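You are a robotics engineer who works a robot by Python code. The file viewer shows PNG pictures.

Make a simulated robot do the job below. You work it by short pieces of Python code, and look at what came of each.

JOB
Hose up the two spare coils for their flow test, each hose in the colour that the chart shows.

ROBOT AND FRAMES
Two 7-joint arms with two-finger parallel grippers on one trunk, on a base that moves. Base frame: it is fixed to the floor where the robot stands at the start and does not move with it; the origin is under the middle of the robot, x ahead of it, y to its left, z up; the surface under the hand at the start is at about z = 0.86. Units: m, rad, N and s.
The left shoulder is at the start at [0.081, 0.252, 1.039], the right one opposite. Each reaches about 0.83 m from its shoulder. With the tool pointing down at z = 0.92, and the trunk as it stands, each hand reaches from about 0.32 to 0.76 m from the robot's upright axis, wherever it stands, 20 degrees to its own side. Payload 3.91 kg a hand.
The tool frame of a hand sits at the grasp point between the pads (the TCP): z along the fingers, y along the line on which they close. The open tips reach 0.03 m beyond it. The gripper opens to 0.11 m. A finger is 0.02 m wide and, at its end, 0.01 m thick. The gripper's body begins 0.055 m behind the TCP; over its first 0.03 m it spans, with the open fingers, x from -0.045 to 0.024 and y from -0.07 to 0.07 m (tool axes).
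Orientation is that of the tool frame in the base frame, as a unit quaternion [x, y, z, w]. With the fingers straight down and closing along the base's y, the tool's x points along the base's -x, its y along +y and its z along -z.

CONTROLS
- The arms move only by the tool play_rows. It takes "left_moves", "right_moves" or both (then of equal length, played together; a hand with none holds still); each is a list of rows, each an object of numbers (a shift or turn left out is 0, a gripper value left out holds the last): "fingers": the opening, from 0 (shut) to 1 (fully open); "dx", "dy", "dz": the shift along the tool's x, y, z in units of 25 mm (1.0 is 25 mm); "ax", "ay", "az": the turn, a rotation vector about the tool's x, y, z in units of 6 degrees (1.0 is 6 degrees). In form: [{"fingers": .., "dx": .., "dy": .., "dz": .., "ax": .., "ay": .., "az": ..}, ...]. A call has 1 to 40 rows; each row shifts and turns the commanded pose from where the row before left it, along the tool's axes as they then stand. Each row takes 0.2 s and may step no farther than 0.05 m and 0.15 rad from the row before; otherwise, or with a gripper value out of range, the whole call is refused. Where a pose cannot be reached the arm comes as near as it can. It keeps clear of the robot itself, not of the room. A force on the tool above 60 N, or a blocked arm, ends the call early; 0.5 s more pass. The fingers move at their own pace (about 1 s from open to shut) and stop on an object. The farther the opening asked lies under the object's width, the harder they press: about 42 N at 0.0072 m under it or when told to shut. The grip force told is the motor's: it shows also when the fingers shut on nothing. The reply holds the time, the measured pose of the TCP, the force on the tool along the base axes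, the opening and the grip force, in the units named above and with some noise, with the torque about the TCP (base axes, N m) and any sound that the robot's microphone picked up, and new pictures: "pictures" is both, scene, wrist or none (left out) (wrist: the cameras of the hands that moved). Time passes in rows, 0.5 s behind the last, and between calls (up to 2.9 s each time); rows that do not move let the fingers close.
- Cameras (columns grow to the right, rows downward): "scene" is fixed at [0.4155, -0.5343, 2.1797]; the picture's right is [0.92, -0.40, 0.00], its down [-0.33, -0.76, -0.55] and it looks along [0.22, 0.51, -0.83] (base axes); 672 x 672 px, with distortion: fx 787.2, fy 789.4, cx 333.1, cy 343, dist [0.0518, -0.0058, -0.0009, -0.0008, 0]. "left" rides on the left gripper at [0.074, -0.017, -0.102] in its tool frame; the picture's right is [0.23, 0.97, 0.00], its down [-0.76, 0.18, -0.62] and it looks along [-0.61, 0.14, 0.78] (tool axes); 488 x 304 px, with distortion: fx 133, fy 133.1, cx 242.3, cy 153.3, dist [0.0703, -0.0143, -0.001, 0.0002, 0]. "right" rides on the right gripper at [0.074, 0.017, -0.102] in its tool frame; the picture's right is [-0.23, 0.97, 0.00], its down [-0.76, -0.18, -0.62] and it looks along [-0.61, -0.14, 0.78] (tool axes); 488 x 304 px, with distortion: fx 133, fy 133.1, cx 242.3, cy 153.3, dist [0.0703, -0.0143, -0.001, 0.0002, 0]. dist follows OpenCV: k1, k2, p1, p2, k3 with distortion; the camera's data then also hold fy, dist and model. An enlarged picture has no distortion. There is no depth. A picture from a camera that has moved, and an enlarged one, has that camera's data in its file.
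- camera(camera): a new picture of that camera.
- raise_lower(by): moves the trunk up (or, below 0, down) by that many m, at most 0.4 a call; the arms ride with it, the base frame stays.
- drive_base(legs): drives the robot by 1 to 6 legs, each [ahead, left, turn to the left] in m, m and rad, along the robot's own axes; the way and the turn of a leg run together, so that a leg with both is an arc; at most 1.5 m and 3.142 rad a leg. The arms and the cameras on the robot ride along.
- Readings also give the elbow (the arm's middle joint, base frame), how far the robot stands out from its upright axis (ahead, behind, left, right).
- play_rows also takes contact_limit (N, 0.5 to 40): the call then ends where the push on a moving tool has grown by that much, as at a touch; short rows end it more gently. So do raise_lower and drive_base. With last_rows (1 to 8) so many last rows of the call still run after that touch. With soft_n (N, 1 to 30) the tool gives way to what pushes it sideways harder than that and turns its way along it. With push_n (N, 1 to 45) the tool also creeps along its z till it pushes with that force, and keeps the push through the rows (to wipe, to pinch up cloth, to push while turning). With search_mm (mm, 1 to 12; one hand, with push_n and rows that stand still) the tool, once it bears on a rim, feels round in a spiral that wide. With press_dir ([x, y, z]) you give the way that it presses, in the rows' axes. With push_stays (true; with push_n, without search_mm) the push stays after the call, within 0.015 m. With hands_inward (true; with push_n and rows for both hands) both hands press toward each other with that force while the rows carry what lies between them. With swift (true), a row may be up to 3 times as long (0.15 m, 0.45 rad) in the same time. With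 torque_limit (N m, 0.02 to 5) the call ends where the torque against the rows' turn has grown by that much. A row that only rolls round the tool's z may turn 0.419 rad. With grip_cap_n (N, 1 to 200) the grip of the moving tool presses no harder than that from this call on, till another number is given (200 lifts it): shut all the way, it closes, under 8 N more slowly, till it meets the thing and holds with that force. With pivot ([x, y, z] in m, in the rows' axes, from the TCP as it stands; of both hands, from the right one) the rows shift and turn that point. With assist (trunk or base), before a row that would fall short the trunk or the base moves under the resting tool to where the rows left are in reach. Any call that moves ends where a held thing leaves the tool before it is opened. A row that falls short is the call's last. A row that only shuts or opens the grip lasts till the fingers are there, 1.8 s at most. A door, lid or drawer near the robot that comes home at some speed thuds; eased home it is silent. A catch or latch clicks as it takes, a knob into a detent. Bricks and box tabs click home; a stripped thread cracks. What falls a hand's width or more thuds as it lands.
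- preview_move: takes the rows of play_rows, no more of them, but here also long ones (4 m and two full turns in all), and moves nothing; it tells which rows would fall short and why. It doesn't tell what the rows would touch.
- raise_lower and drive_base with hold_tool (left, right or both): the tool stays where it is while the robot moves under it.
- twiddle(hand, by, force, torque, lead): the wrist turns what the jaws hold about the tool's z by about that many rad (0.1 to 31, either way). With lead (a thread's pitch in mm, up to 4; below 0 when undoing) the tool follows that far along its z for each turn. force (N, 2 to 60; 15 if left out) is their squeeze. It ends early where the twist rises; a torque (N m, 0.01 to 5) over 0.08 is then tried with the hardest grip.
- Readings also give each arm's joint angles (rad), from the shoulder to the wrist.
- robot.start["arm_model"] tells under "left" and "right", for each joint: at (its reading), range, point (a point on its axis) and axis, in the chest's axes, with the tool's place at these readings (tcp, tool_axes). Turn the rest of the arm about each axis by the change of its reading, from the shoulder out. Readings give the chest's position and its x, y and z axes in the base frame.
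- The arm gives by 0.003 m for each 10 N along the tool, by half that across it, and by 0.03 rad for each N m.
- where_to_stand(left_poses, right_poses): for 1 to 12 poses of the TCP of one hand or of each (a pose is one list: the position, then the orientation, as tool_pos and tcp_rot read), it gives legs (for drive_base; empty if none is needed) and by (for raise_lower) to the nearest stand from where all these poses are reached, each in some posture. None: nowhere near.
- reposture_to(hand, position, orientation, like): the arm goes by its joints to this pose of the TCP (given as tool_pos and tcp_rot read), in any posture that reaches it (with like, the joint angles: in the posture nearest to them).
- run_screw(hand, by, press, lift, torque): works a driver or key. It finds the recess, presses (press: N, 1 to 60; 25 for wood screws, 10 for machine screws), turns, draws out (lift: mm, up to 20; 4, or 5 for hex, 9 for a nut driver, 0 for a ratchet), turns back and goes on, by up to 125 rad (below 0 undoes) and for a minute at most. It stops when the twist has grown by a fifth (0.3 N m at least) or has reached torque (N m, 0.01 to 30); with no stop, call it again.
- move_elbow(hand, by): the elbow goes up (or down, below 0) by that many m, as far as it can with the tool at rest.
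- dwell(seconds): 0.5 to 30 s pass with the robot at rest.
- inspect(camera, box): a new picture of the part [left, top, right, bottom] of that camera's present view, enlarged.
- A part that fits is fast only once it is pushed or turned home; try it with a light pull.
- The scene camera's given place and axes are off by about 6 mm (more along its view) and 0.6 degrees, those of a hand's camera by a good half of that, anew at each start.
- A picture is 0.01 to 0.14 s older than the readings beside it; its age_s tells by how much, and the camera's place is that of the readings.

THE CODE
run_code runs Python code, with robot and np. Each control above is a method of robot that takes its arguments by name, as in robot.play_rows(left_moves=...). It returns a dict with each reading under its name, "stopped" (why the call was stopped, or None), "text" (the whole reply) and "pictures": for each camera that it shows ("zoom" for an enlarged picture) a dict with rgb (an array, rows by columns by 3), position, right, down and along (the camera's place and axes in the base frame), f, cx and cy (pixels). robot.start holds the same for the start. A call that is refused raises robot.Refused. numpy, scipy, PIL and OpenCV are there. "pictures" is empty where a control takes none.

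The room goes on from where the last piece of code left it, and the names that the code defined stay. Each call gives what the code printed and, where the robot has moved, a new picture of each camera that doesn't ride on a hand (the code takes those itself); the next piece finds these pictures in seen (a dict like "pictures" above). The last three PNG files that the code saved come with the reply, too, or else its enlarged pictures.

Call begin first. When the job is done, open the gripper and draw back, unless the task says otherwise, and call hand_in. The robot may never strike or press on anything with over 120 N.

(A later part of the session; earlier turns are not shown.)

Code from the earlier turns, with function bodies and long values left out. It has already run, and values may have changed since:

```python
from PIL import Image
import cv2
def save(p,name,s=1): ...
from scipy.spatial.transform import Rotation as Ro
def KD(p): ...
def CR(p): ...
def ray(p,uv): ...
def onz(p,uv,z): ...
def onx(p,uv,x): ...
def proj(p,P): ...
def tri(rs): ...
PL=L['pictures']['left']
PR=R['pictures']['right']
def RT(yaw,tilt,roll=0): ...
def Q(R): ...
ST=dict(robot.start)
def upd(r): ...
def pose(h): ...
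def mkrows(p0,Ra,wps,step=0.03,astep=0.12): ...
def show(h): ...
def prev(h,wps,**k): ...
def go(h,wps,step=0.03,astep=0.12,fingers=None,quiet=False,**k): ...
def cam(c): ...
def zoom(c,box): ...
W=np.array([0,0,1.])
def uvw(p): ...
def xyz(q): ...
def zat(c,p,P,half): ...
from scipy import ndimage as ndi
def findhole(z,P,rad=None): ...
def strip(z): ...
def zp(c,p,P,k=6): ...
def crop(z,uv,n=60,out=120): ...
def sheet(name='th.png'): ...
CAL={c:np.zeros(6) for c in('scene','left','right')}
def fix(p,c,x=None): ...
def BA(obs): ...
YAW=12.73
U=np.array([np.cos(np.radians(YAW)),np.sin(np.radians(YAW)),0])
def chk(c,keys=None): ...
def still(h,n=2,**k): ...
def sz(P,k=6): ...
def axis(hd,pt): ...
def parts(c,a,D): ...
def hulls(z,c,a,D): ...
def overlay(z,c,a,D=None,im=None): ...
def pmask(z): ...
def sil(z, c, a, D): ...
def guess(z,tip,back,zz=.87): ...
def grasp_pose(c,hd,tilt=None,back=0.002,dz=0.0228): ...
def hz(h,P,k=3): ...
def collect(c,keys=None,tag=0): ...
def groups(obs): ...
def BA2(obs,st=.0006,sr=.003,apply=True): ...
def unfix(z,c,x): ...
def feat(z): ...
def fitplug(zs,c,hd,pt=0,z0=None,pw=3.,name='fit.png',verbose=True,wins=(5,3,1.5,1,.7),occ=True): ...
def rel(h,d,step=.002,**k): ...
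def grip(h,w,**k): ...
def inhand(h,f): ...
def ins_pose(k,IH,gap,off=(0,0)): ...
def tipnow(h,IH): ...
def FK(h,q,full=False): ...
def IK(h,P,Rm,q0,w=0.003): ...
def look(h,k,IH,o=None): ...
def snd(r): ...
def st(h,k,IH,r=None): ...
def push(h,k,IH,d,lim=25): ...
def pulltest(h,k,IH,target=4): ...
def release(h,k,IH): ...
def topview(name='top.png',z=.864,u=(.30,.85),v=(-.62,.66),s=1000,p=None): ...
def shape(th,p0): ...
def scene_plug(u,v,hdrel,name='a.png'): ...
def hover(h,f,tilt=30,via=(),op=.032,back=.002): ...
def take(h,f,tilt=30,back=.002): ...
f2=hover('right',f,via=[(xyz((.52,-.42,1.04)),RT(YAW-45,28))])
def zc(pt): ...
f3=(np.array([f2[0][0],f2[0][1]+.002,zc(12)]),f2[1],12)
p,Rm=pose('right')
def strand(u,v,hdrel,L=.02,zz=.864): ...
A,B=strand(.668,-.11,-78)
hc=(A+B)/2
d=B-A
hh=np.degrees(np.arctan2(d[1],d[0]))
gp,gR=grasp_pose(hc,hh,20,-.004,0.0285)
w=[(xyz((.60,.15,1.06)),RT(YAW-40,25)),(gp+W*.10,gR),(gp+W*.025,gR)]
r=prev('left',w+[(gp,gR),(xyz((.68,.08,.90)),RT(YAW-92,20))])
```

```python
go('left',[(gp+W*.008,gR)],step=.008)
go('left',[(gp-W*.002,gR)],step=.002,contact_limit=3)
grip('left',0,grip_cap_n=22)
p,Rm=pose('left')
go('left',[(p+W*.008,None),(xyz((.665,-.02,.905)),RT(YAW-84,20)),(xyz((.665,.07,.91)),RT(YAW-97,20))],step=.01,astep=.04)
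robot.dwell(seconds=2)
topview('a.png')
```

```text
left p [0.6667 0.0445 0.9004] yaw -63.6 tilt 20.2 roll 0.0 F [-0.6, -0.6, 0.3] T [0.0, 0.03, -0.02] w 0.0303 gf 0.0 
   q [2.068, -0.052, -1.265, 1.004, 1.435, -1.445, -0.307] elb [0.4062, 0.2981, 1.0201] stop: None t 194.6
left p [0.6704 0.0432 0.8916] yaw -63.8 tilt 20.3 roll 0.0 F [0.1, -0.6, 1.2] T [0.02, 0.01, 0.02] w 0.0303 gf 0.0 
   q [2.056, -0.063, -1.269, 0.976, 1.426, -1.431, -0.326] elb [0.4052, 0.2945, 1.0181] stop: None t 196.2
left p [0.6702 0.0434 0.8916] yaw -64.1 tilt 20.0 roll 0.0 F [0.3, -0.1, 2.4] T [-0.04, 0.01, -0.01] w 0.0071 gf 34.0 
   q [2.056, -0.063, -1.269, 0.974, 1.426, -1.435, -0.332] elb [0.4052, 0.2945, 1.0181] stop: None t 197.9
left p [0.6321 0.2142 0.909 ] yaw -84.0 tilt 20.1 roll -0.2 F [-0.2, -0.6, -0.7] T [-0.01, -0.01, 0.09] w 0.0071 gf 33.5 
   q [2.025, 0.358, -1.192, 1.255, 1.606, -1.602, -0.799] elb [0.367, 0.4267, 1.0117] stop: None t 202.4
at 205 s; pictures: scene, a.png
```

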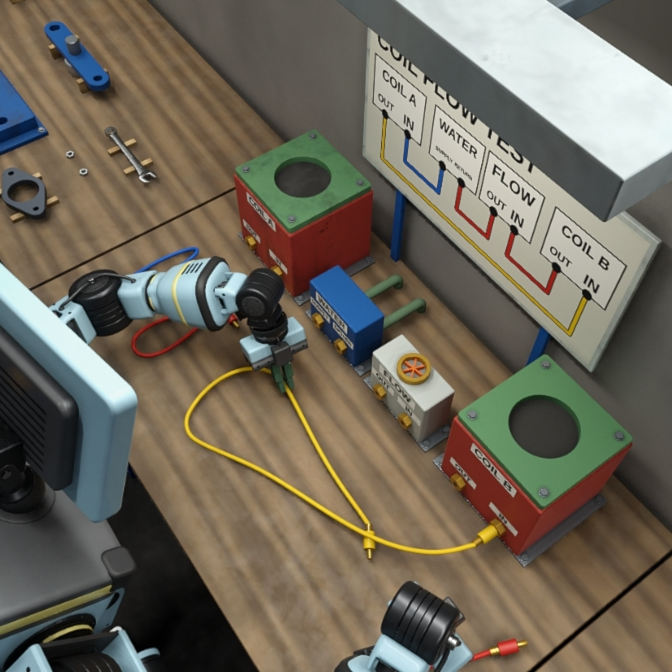

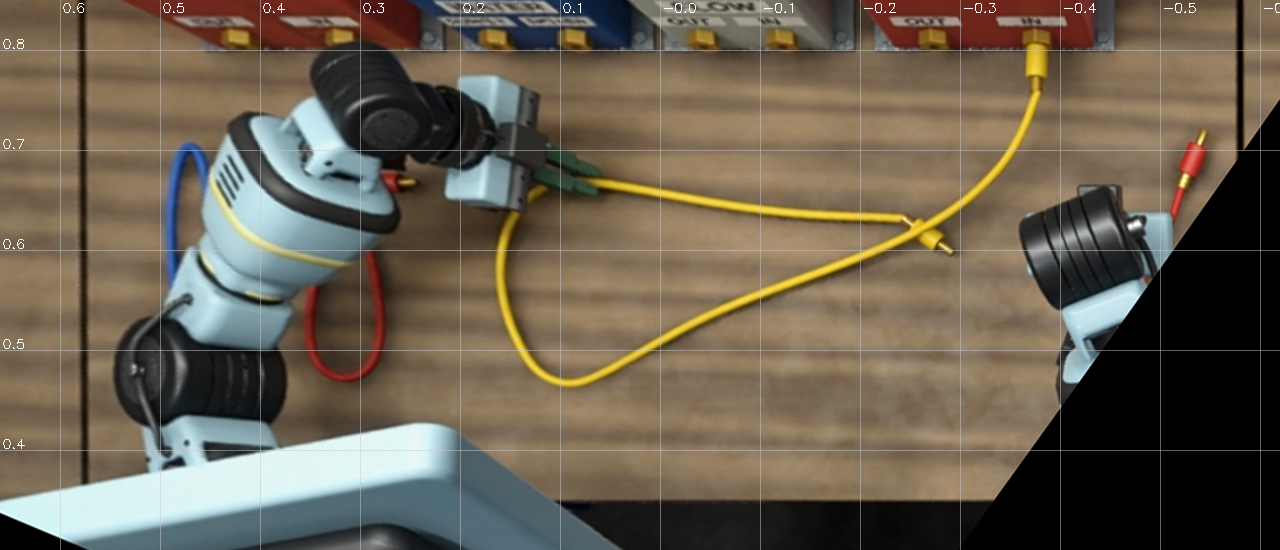

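```python
go('left',[(xyz((.67,.115,.905)),RT(YAW-85,20))],step=.008,astep=.03)
robot.dwell(seconds=2)
topview('a.png')
```

```text
left p [0.6292 0.2602 0.9043] yaw -72.7 tilt 20.2 roll 0.3 F [0.8, -1.7, -0.4] T [-0.04, -0.03, 0.06] w 0.0071 gf 33.2 
   q [2.005, 0.478, -1.194, 1.34, 1.58, -1.555, -0.648] elb [0.3441, 0.4648, 1.0063] stop: None t 206.4
at 209 s; pictures: scene, a.png
```

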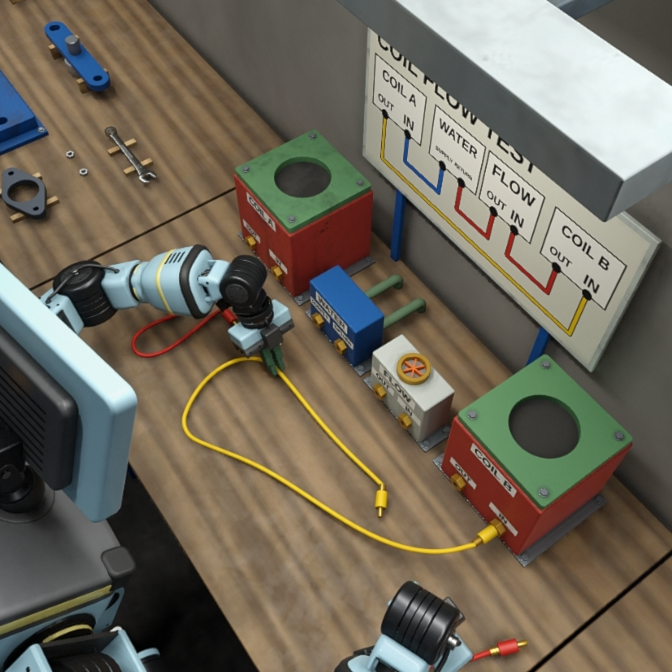

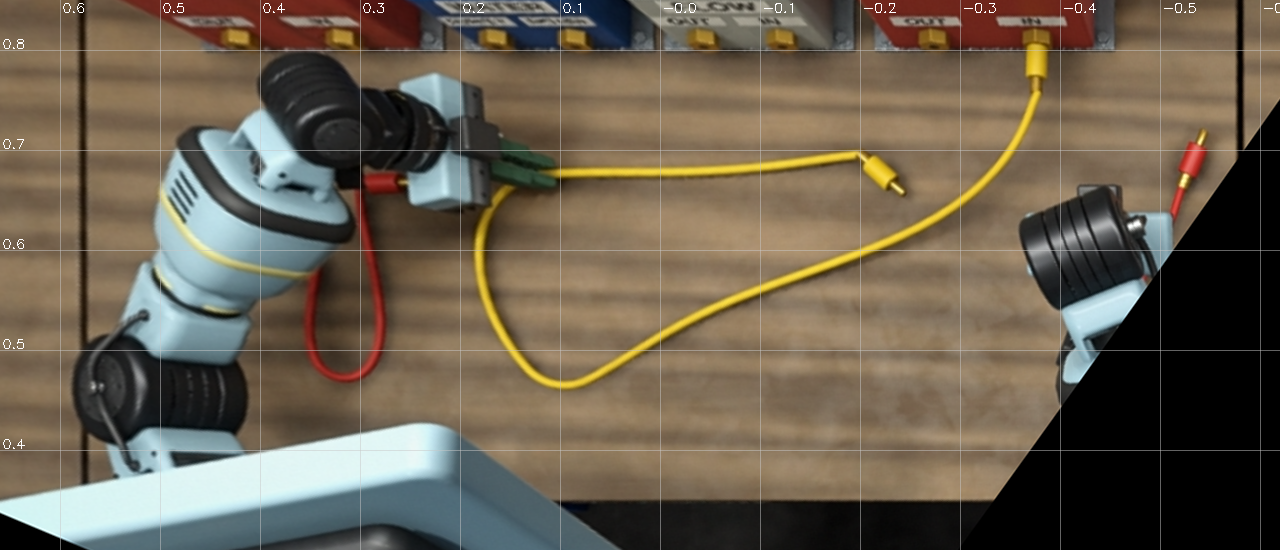

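```python
go('left',[(xyz((.665,.14,.905)),RT(YAW-90,20))],step=.005,astep=.02)
robot.dwell(seconds=2)
topview('a.png')
save(sz(xyz((.66,-.19,.87)),6),'b.png')
```

```text
left p [0.6182 0.2837 0.9044] yaw -76.9 tilt 19.6 roll -0.5 F [0.0, -1.2, 0.2] T [-0.01, 0.01, 0.08] w 0.0071 gf 33.4 
   q [1.998, 0.527, -1.178, 1.349, 1.611, -1.6, -0.749] elb [0.3374, 0.4791, 1.0051] stop: None t 210.3
at 212 s; pictures: scene, a.png, b.png
```

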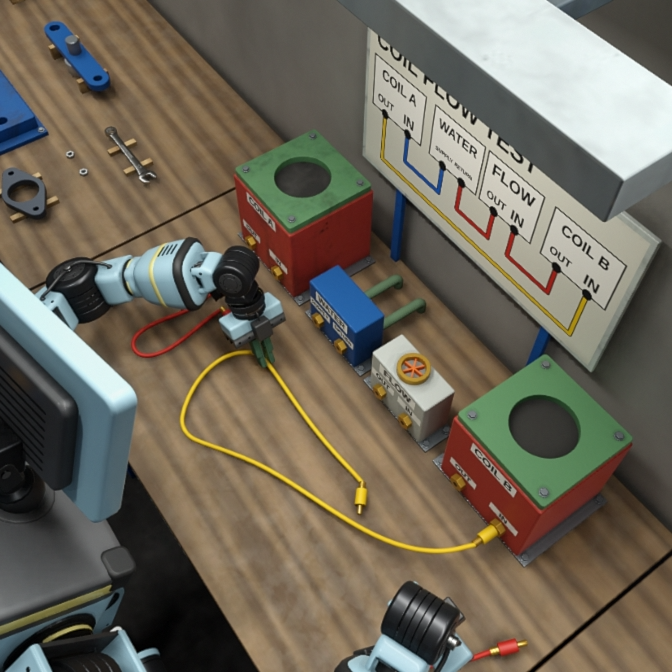

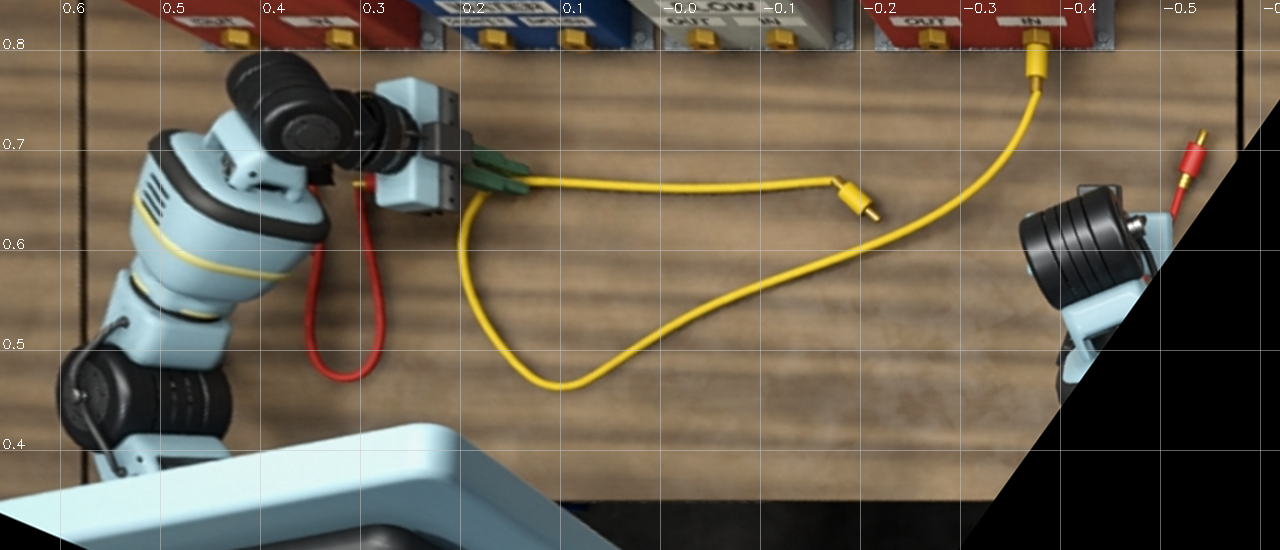

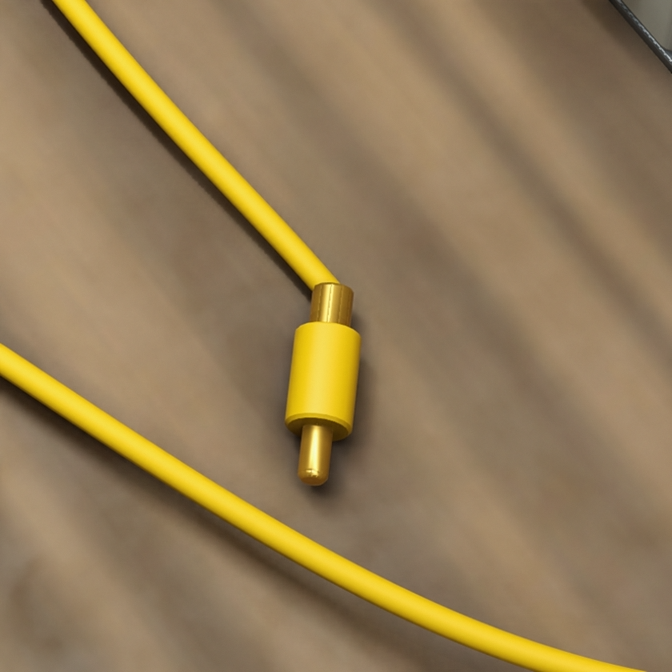

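```python
f,z=scene_plug(.652,-.197,-133)
qR=np.array(ST['right_joint angles'])
for hd_ in(-105,-115,-133):
    gp,gR=grasp_pose([f[0][0],f[0][1],.8703],YAW+hd_,30,.002,.0222)
    s,e=IK('right',gp,gR,np.array([2.4,.5,-1.8,1.4,1.6,-1.8,2.7]));print(hd_,s,round(e,4))
    prev('right',[(xyz((.6,-.3,1.05)),RT(YAW-55,28)),(gp+W*.11,gR),(gp,gR)])
```

```text
plug [ 0.6771 -0.0508  0.871 ] uvw [ 0.6492 -0.1987  0.871 ] hd -119.9 (rel -132.6) pitch -4.6 medres 0.05 [49]
-105 [ 2.3315  0.2318 -1.8534  1.1419  1.5989 -1.8989  2.6696] 0.0
every row is in reach
-115 [ 2.311   0.2016 -1.8422  1.0308  1.6427 -1.9395  2.7683] 0.0
every row is in reach
-133 [ 2.2875  0.1533 -1.8486  0.8346  1.7448 -1.9871  2.947 ] 0.0001
every row is in reach
at 212 s; pictures: scene, a.png
```

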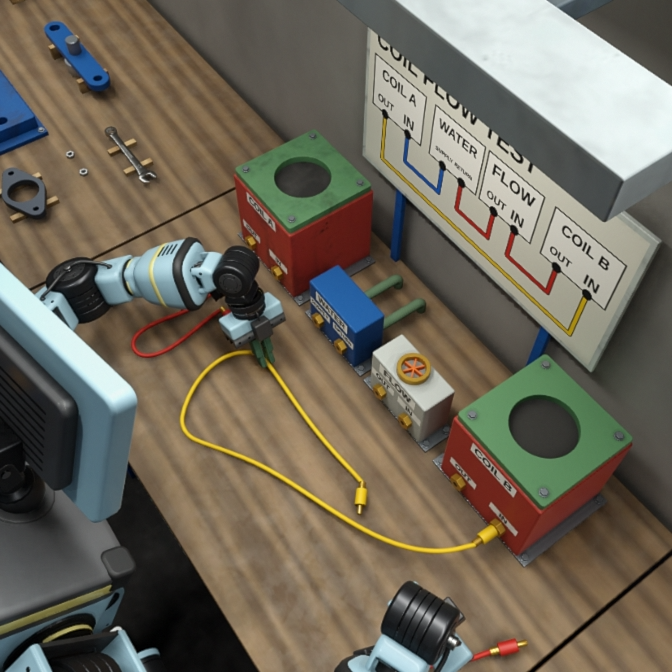

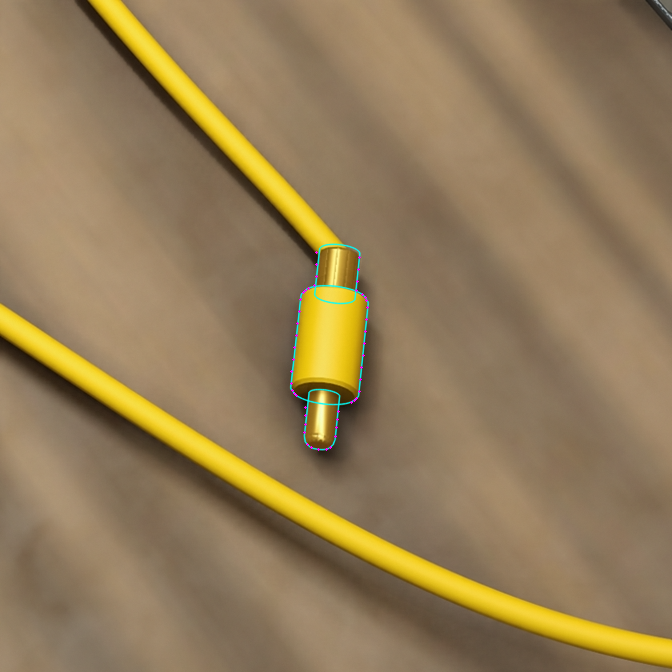

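```python
c=f[0];gp,gR=grasp_pose([c[0],c[1],.8703],YAW-123,27,.002,.0222)
go('right',[(xyz((.6,-.3,1.05)),RT(YAW-55,28)),(gp+W*.11,gR)],fingers=.038/.11)
go('right',[(gp+W*.035,gR)],step=.02);still('right')
f2=fitplug([hz('right',c,4)],c,f[1],0,z0=.8705,name='b.png')
save(cam('right'),'c.png',2)
```

```text
right p [ 0.6814 -0.0406  1.0044] yaw -110.5 tilt 26.8 roll -0.2 F [0.4, 0.0, -0.9] T [-0.03, 0.0, 0.0] w 0.0383 gf 0.0 
   q [2.585, 0.14, -2.063, 0.883, 1.986, -1.976, 2.735] elb [0.4884, -0.1716, 1.1638] stop: None t 216.5
right p [ 0.6822 -0.0351  0.9277] yaw -110.5 tilt 26.8 roll -0.2 F [0.3, -0.3, -0.2] T [-0.02, 0.01, 0.02] w 0.0383 gf 0.1 
   q [2.492, 0.157, -2.098, 0.967, 1.967, -1.843, 2.803] elb [0.4999, -0.1747, 1.1356] stop: None t 218.0
plug [ 0.6786 -0.0487  0.8706] uvw [ 0.6512 -0.197   0.8706] hd -119.3 (rel -132.0) pitch 0.3 medres 0.06 [39]
at 219 s; pictures: scene, b.png, c.png
```

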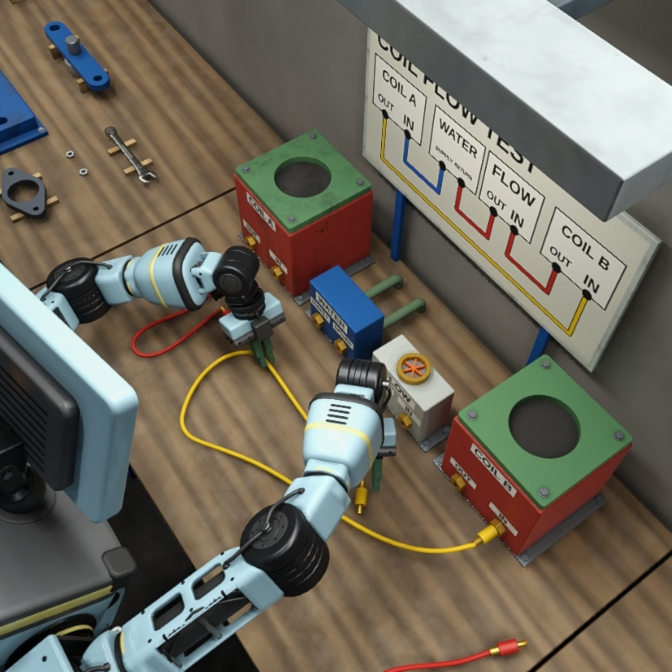

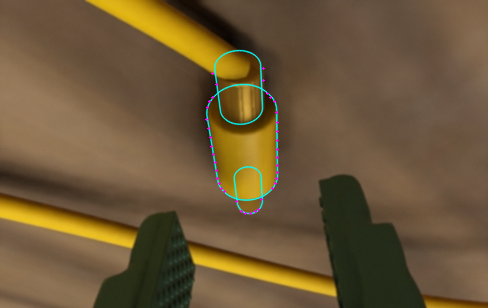

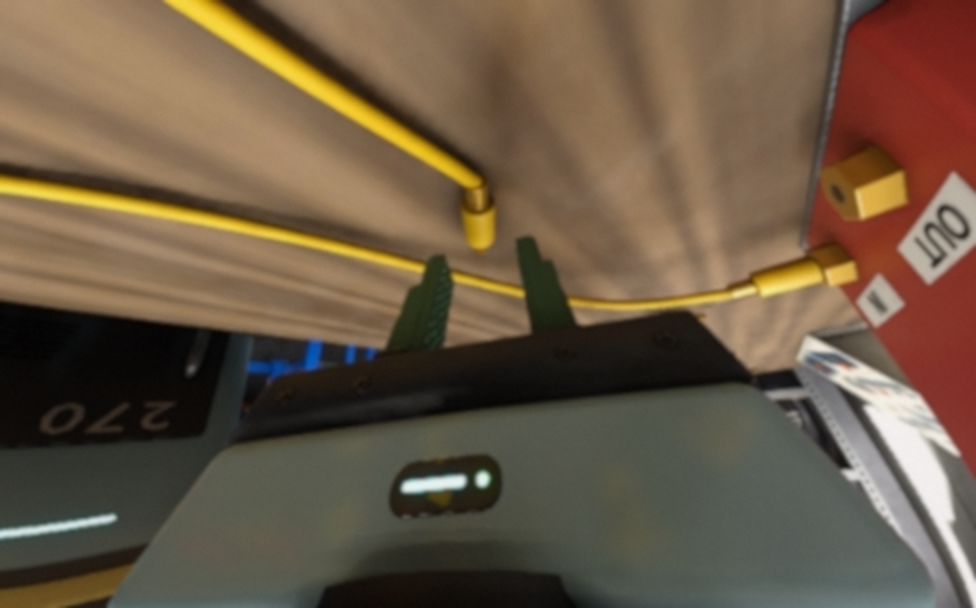

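```python
def take(h,f,tilt=30,back=.002,hd=None):
    c,hd0,pt=f;hd=hd0 if hd is None else hd;gp,gR=grasp_pose([c[0],c[1],.8703],hd,tilt,back,.0222)
    go(h,[(gp+W*.014,gR)],step=.008,quiet=True,contact_limit=4)
    r=go(h,[(gp-W*.0008,gR)],step=.003,contact_limit=3)
    if pose(h)[0][2]>.897: print('stopped high');save(hz(h,c,3),'c.png',2);return None
    still(h);pre=fitplug([hz(h,c,4)],c,hd0,pt,z0=zc(pt),name='c.png');cc,a=inhand(h,pre)
    grip(h,0,grip_cap_n=200)
    cc[1]=0;a[1]=0;return cc,a/np.linalg.norm(a)
def held(h,IH,name='d.png'):
    p,Rm=pose(h);z=hz(h,p+Rm@IH[0],4)
    Image.fromarray(np.hstack([z['rgb'],overlay(z,p+Rm@IH[0],Rm@IH[1])])).resize((1464,462),Image.LANCZOS).save(name)
IH=take('right',f2,27,hd=YAW-125)
held('right',IH)
```

```text
right p [ 0.6816 -0.0356  0.8922] yaw -112.1 tilt 26.9 roll 0.2 F [0.1, 0.6, 0.6] T [0.03, 0.01, 0.01] w 0.0383 gf 0.0 
   q [2.429, 0.161, -2.1, 0.97, 1.943, -1.798, 2.852] elb [0.503, -0.1746, 1.1145] stop: None t 221.7
plug [ 0.6779 -0.0538  0.8707] uvw [ 0.6494 -0.2019  0.8707] hd -120.0 (rel -132.7) pitch 1.0 medres 0.12 [36]
in hand c [-0.0068  0.0035  0.0275] axis [-0.8917 -0.135   0.4321] tilt needed 25.9, side -7.8
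right p [ 0.6816 -0.0356  0.8921] yaw -112.2 tilt 26.8 roll 0.1 F [-0.5, 0.3, 0.8] T [0.0, 0.01, -0.07] w 0.0184 gf 42.4 
   q [2.429, 0.161, -2.1, 0.969, 1.943, -1.798, 2.852] elb [0.503, -0.1746, 1.1145] stop: None t 223.4
at 223 s; pictures: scene, c.png, d.png
```

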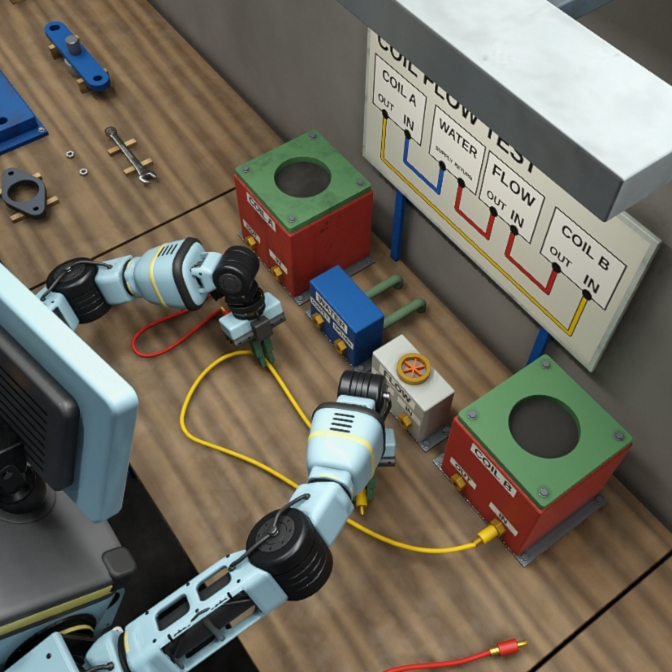

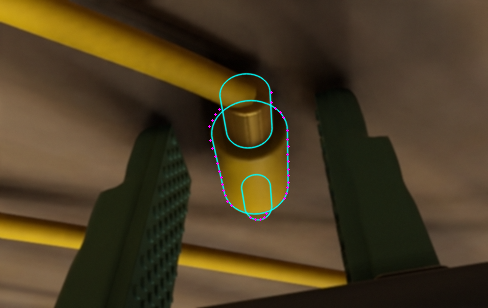

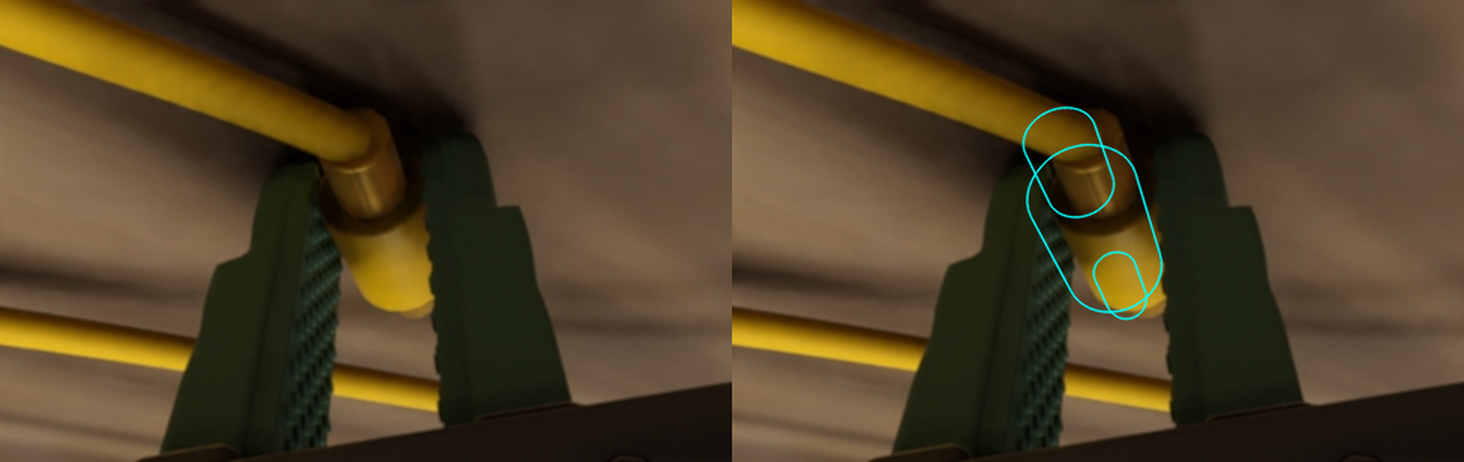

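```python
MOUNT={}
for h,pp in(('left',PL),('right',PR)):
    p=np.array(robot.start[h+'_tool_pos']);Rm=Ro.from_quat(robot.start[h+'_tcp_rot']).as_matrix()
    print(h,Rm.T@(pp['position']-p),(Rm.T@CR(pp)).T)
for i in range(4):
    still('right',1);p,Rm=pose('right');pp=cam('right');print(p,Rm.T@(pp['position']-p),np.degrees(Ro.from_matrix(Rm.T@CR(pp)).as_rotvec()))
held('right',IH)
```

```text
left [ 0.0753 -0.018  -0.1017] [[ 0.2267  0.974  -0.0014]
 [-0.7606  0.1761 -0.6249]
 [-0.6084  0.1427  0.7807]]
right [ 0.072   0.0171 -0.1017] [[-0.2261  0.9741 -0.0016]
 [-0.7607 -0.1777 -0.6243]
 [-0.6084 -0.1399  0.7812]]
[ 0.6816 -0.0356  0.8921] [ 0.0731  0.0212 -0.1023] [-27.5023 -34.5651  98.7312]
[ 0.6816 -0.0356  0.8921] [ 0.0731  0.0212 -0.1023] [-27.5023 -34.5651  98.7312]
[ 0.6816 -0.0356  0.8921] [ 0.0731  0.0212 -0.1023] [-27.5023 -34.5635  98.7338]
[ 0.6816 -0.0356  0.8921] [ 0.0731  0.0212 -0.1023] [-27.5023 -34.5651  98.7312]
at 225 s; pictures: scene, d.png
```

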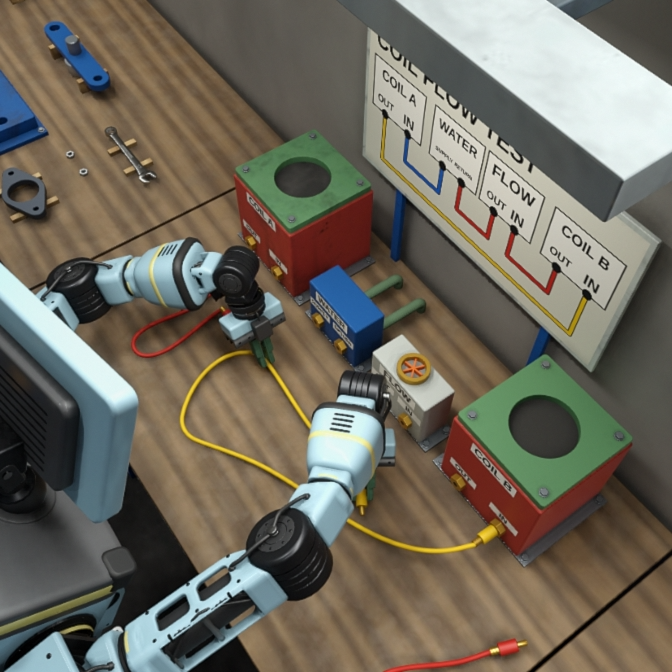

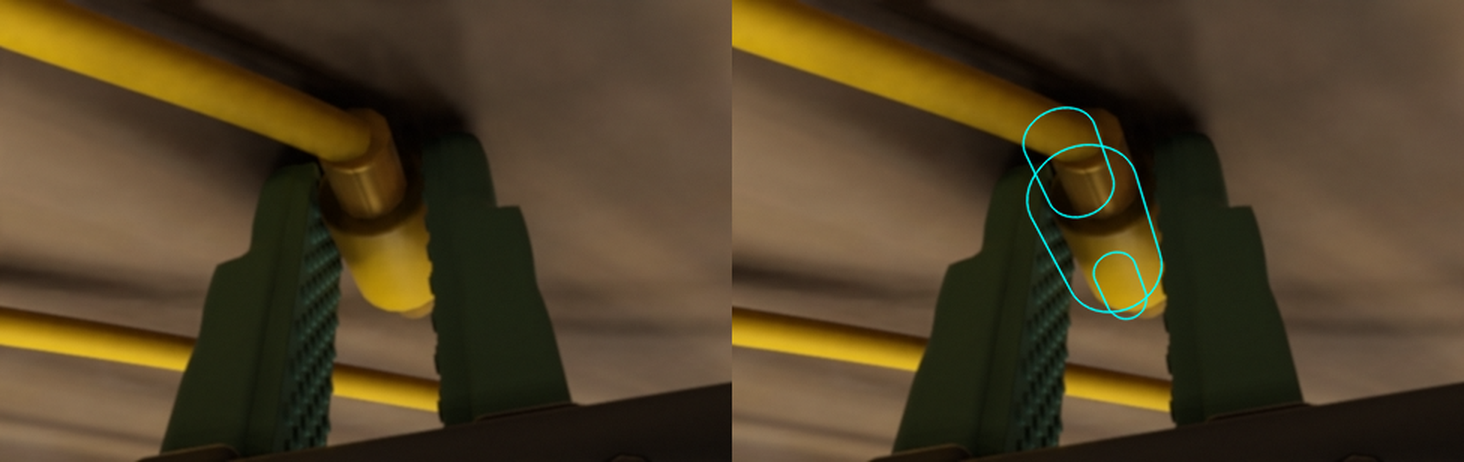

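```python
for h,s in(('left',-1),('right',1)):
    M=np.array([[-.2264*s,.974,0],[-.7606,-.177*s,-.6246],[-.6084,-.1413*s,.781]]).T;a,_,b=np.linalg.svd(M);MOUNT[h]=(np.array([.074,.017*s,-.102]),a@b)
def cpose(h,z):
    # tool pose that belongs to a (calibrated) picture
    q=unfix(z,h,CAL[h]);Rm=CR(q)@MOUNT[h][1].T;return q['position']-Rm@MOUNT[h][0],Rm
def inhand2(h,z,f):
    p,Rm=cpose(h,z);cc=Rm.T@(f[0]-p);a=Rm.T@axis(f[1],f[2]);print('in hand c',cc,'tilt needed %.1f, side %.1f'%(np.degrees(np.arctan2(a[2],-a[0])),np.degrees(np.arcsin(a[1]))),'cam-reading',np.round(uvw(p-pose(h)[0])*1000,1));return cc,a
def held(h,IH,name='d.png'):
    p,Rm=pose(h);z=hz(h,p+Rm@IH[0],4);p,Rm=cpose(h,z)
    Image.fromarray(np.hstack([z['rgb'],overlay(z,p+Rm@IH[0],Rm@IH[1])])).resize((1464,462),Image.LANCZOS).save(name);return z
z=hz('right',f2[0],4)
IHp=inhand2('right',z,(np.array([0.6779,-0.0538,0.8707]),-120.,1.))
IH=(IHp[0]*[1,0,1],IHp[1]*[1,0,1]/np.linalg.norm(IHp[1]*[1,0,1]))
held('right',IH)
```

```text
in hand c [-0.0058 -0.0008  0.0276] tilt needed 25.8, side -7.8 cam-reading [ 3.1 -2.9  0.6]
at 225 s; pictures: d.png
```

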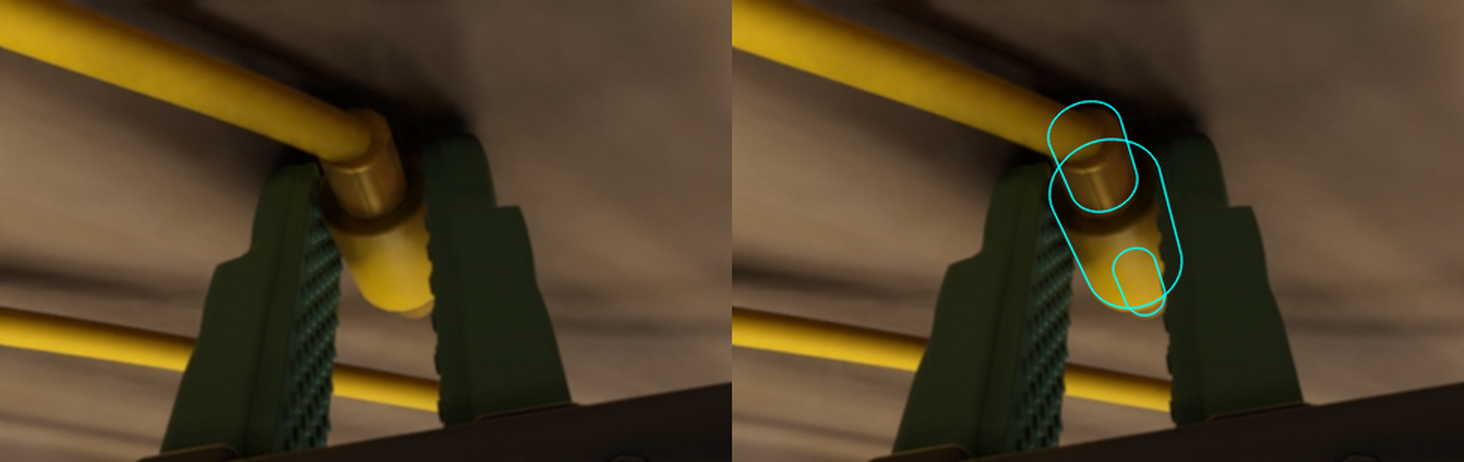

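```python
IH=(np.array([-.0056,0,.0267]),IH[1])
grip('left',.035,grip_cap_n=200)
p,Rm=pose('left');go('left',[(p+W*.09,None),(xyz((.58,.35,1.10)),RT(YAW-40,25)),(xyz((.50,.50,1.14)),RT(YAW+20,28))])
p,Rm=pose('right')
w=[(p+W*.05,None),(xyz((.64,-.17,1.0)),RT(YAW-85,27)),(xyz((.64,-.12,1.08)),RT(YAW-35,26))]
prev('right',w);go('right',w,step=.015,astep=.08)
held('right',IH)
topview('a.png')
go('left',[(xyz((.42,.55,1.14)),RT(YAW+90,25))]);save(cam('left'),'b.png',2)
```

```text
left p [0.6181 0.2836 0.9045] yaw -77.0 tilt 20.0 roll -0.1 F [-0.5, 0.0, 0.2] T [-0.03, -0.01, 0.02] w 0.035 gf 0.0 
   q [2.002, 0.531, -1.175, 1.36, 1.611, -1.597, -0.745] elb [0.3368, 0.4814, 1.0064] stop: None t 225.8
left p [0.3788 0.5962 1.1433] yaw 32.8 tilt 28.0 roll 0.1 F [-0.1, -0.7, 0.0] T [-0.04, 0.01, 0.0] w 0.035 gf 0.1 
   q [2.475, 1.339, -1.056, 1.796, 1.459, -2.014, 0.71] elb [0.0947, 0.6043, 1.0876] stop: None t 230.5
every row is in reach
right p [0.6539 0.0247 1.0793] yaw -22.7 tilt 26.1 roll -0.3 F [0.7, -0.5, -0.3] T [0.01, 0.01, 0.01] w 0.0183 gf 41.5 
   q [2.777, 0.291, -1.848, 1.424, 1.712, -1.635, 1.642] elb [0.4593, -0.228, 1.2242] stop: None t 235.7
left p [0.3589 0.6046 1.1392] yaw 48.9 tilt 27.4 roll -0.1 F [0.4, 0.3, -0.5] T [0.02, 0.01, -0.02] w 0.035 gf 0.0 
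   q [2.915, 1.372, -1.569, 1.833, 1.47, -2.018, 0.97] elb [0.075, 0.603, 1.1094] stop: None t 236.7
at 237 s; pictures: scene, d.png, a.png, b.png
```

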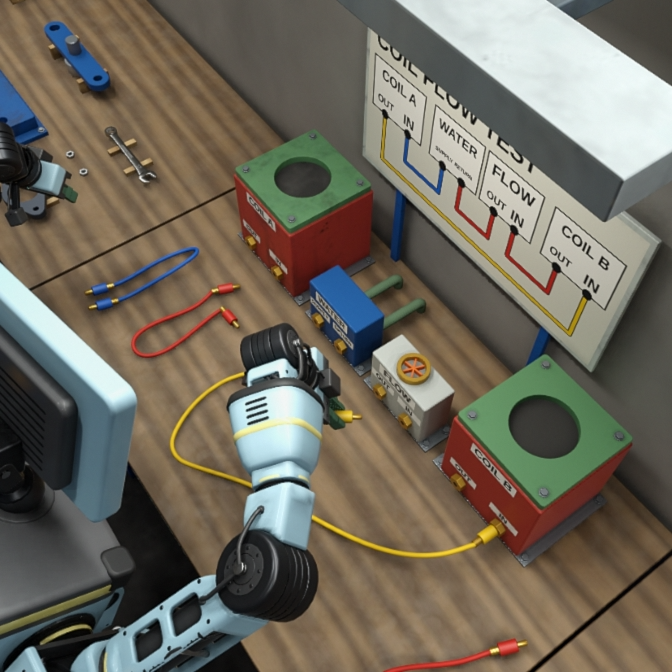

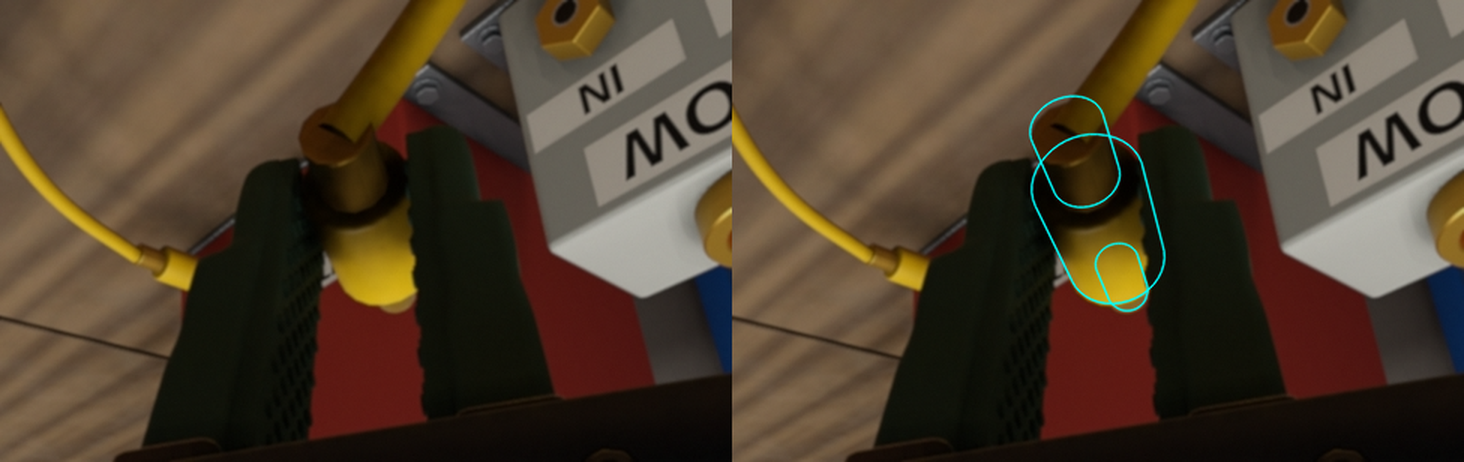

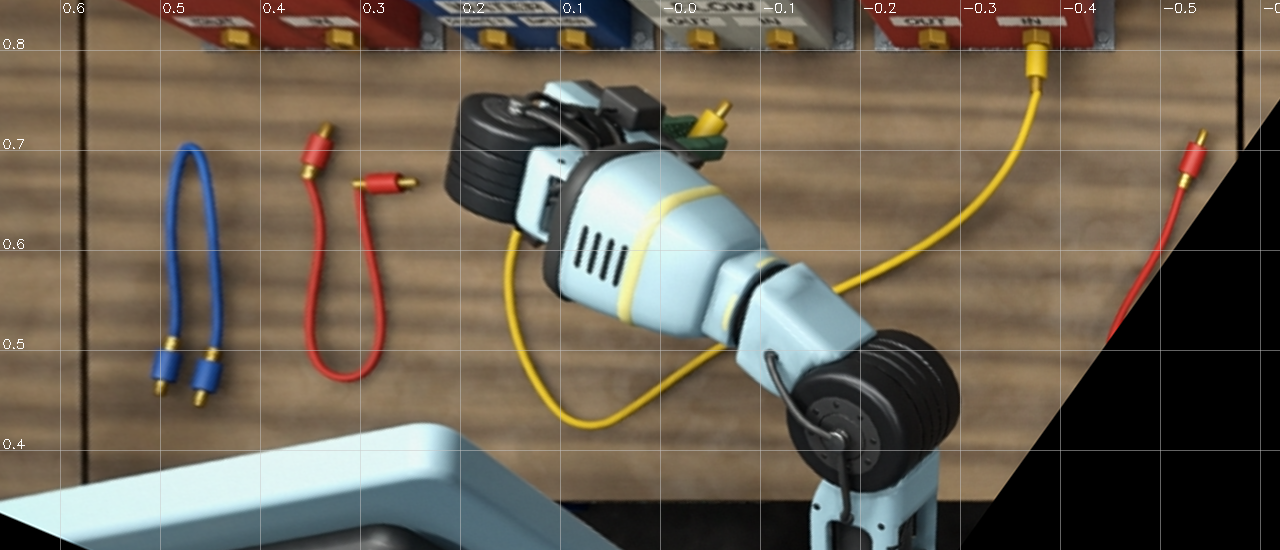

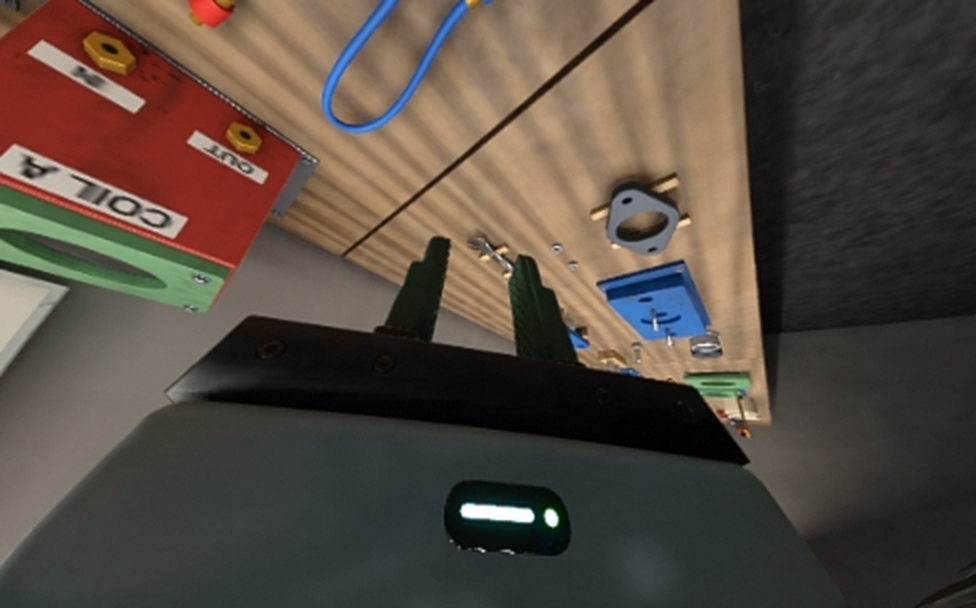

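```python
go('left',[(xyz((.50,.45,1.14)),RT(YAW,28))])
go('right',[(xyz((.66,-.12,1.11)),RT(YAW-10,26))],step=.015,astep=.08)
r=upd(robot.drive_base(legs=[[0,.25,0]]));print(r['stopped'],ST['robot x, y, heading'],uvw(ST['robot x, y, heading'][:2]+[0]));show('right');show('left')
topview('a.png')
```

```text
left p [0.3886 0.5478 1.1403] yaw 12.9 tilt 28.0 roll 0.1 F [0.0, 0.6, 0.0] T [0.02, 0.02, -0.02] w 0.035 gf 0.1 
   q [2.731, 1.349, -1.333, 1.847, 1.672, -1.874, 0.522] elb [0.0853, 0.6013, 1.1] stop: None t 238.2
right p [0.6697 0.0285 1.1081] yaw 2.8 tilt 26.0 roll 0.1 F [-0.1, -0.8, -1.1] T [-0.03, -0.02, -0.01] w 0.0183 gf 42.5 
   q [2.695, 0.382, -1.644, 1.405, 1.623, -1.606, 1.168] elb [0.4721, -0.2549, 1.205] stop: None t 239.9
None [-0.0005, 0.2513, 0.217] [0.0549 0.2452 0.    ]
right p [0.6154 0.2699 1.11  ] yaw 2.9 tilt 26.0 roll 0.2 F [-1.1, 0.2, 1.1] T [0.0, -0.01, -0.02] w 0.0183 gf 41.7 
   q [2.695, 0.382, -1.646, 1.405, 1.623, -1.606, 1.169] elb [0.4199, -0.0109, 1.2053] stop: None t 242.8
left p [0.3351 0.7912 1.1412] yaw 13.1 tilt 28.1 roll 0.2 F [0.6, 0.1, -0.7] T [0.03, -0.01, -0.03] w 0.035 gf 0.1 
   q [2.724, 1.356, -1.339, 1.854, 1.672, -1.868, 0.525] elb [0.0325, 0.8455, 1.1029] stop: None t 242.8
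at 243 s; pictures: scene, a.png
```

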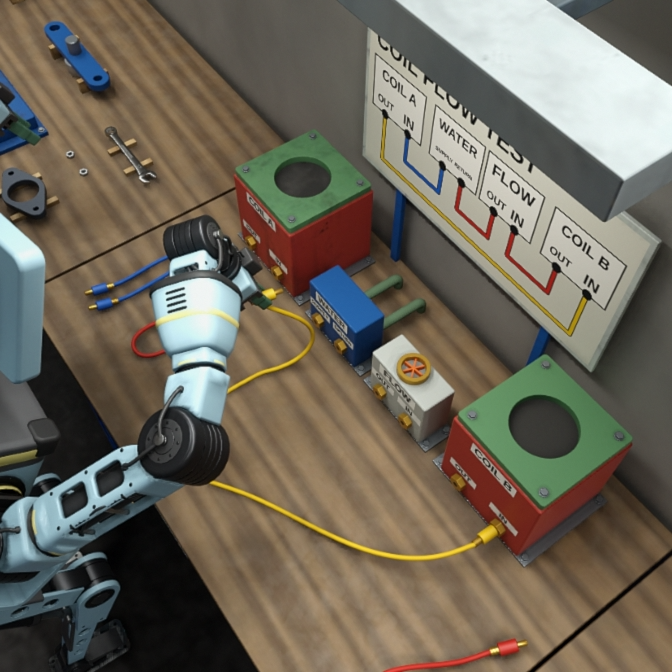

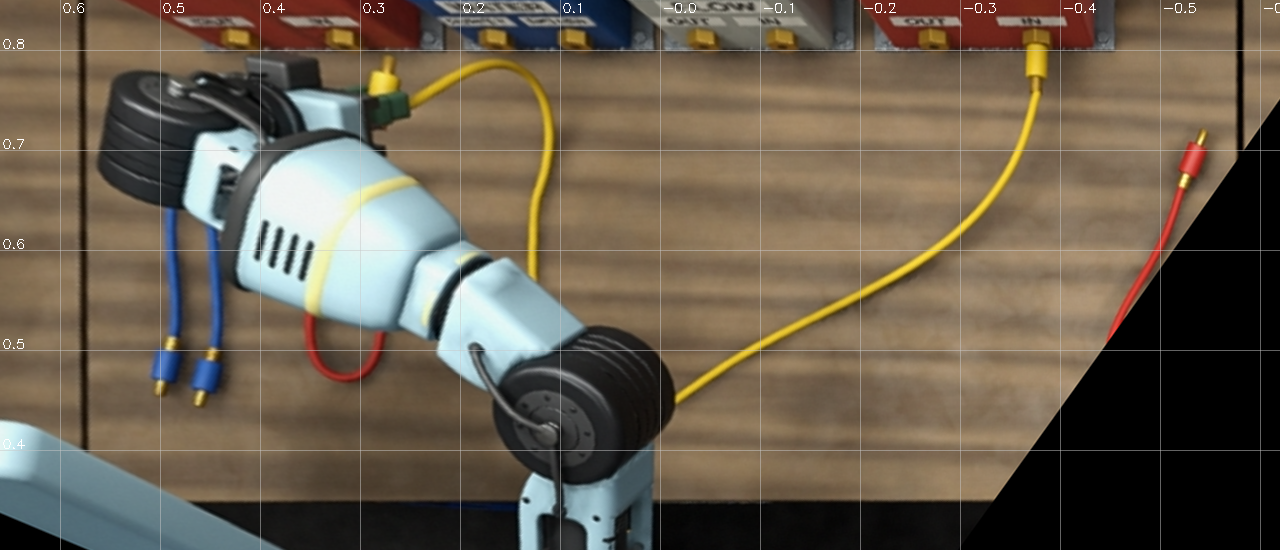

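```python
r=upd(robot.drive_base(legs=[[0,.25,0]]));print(r['stopped'],ST['robot x, y, heading'],uvw(ST['robot x, y, heading'][:2]+[0]));show('right');show('left')
topview('a.png');save(cam('right'),'b.png',2)
p1,R1=ins_pose('AO',IH,.03)
prev('right',[(p1-U*.03+W*.08,R1),(p1,R1),(p1+U*.06,R1)])
```

```text
None [-0.0555, 0.4931, 0.215] [0.0545 0.4932 0.    ]
right p [0.5629 0.506  1.1093] yaw 2.7 tilt 26.0 roll 0.1 F [0.1, -0.3, -0.5] T [0.01, 0.03, 0.03] w 0.0183 gf 41.8 
   q [2.695, 0.382, -1.646, 1.405, 1.623, -1.606, 1.169] elb [0.3647, 0.228, 1.2041] stop: None t 245.6
left p [0.284  1.0286 1.1411] yaw 13.0 tilt 28.1 roll 0.2 F [-0.7, -0.7, 0.1] T [0.0, 0.02, 0.02] w 0.035 gf 0.0 
   q [2.724, 1.356, -1.339, 1.854, 1.672, -1.868, 0.525] elb [-0.0188, 1.0861, 1.1] stop: None t 245.6
every row is in reach
at 246 s; pictures: scene, a.png, b.png
```

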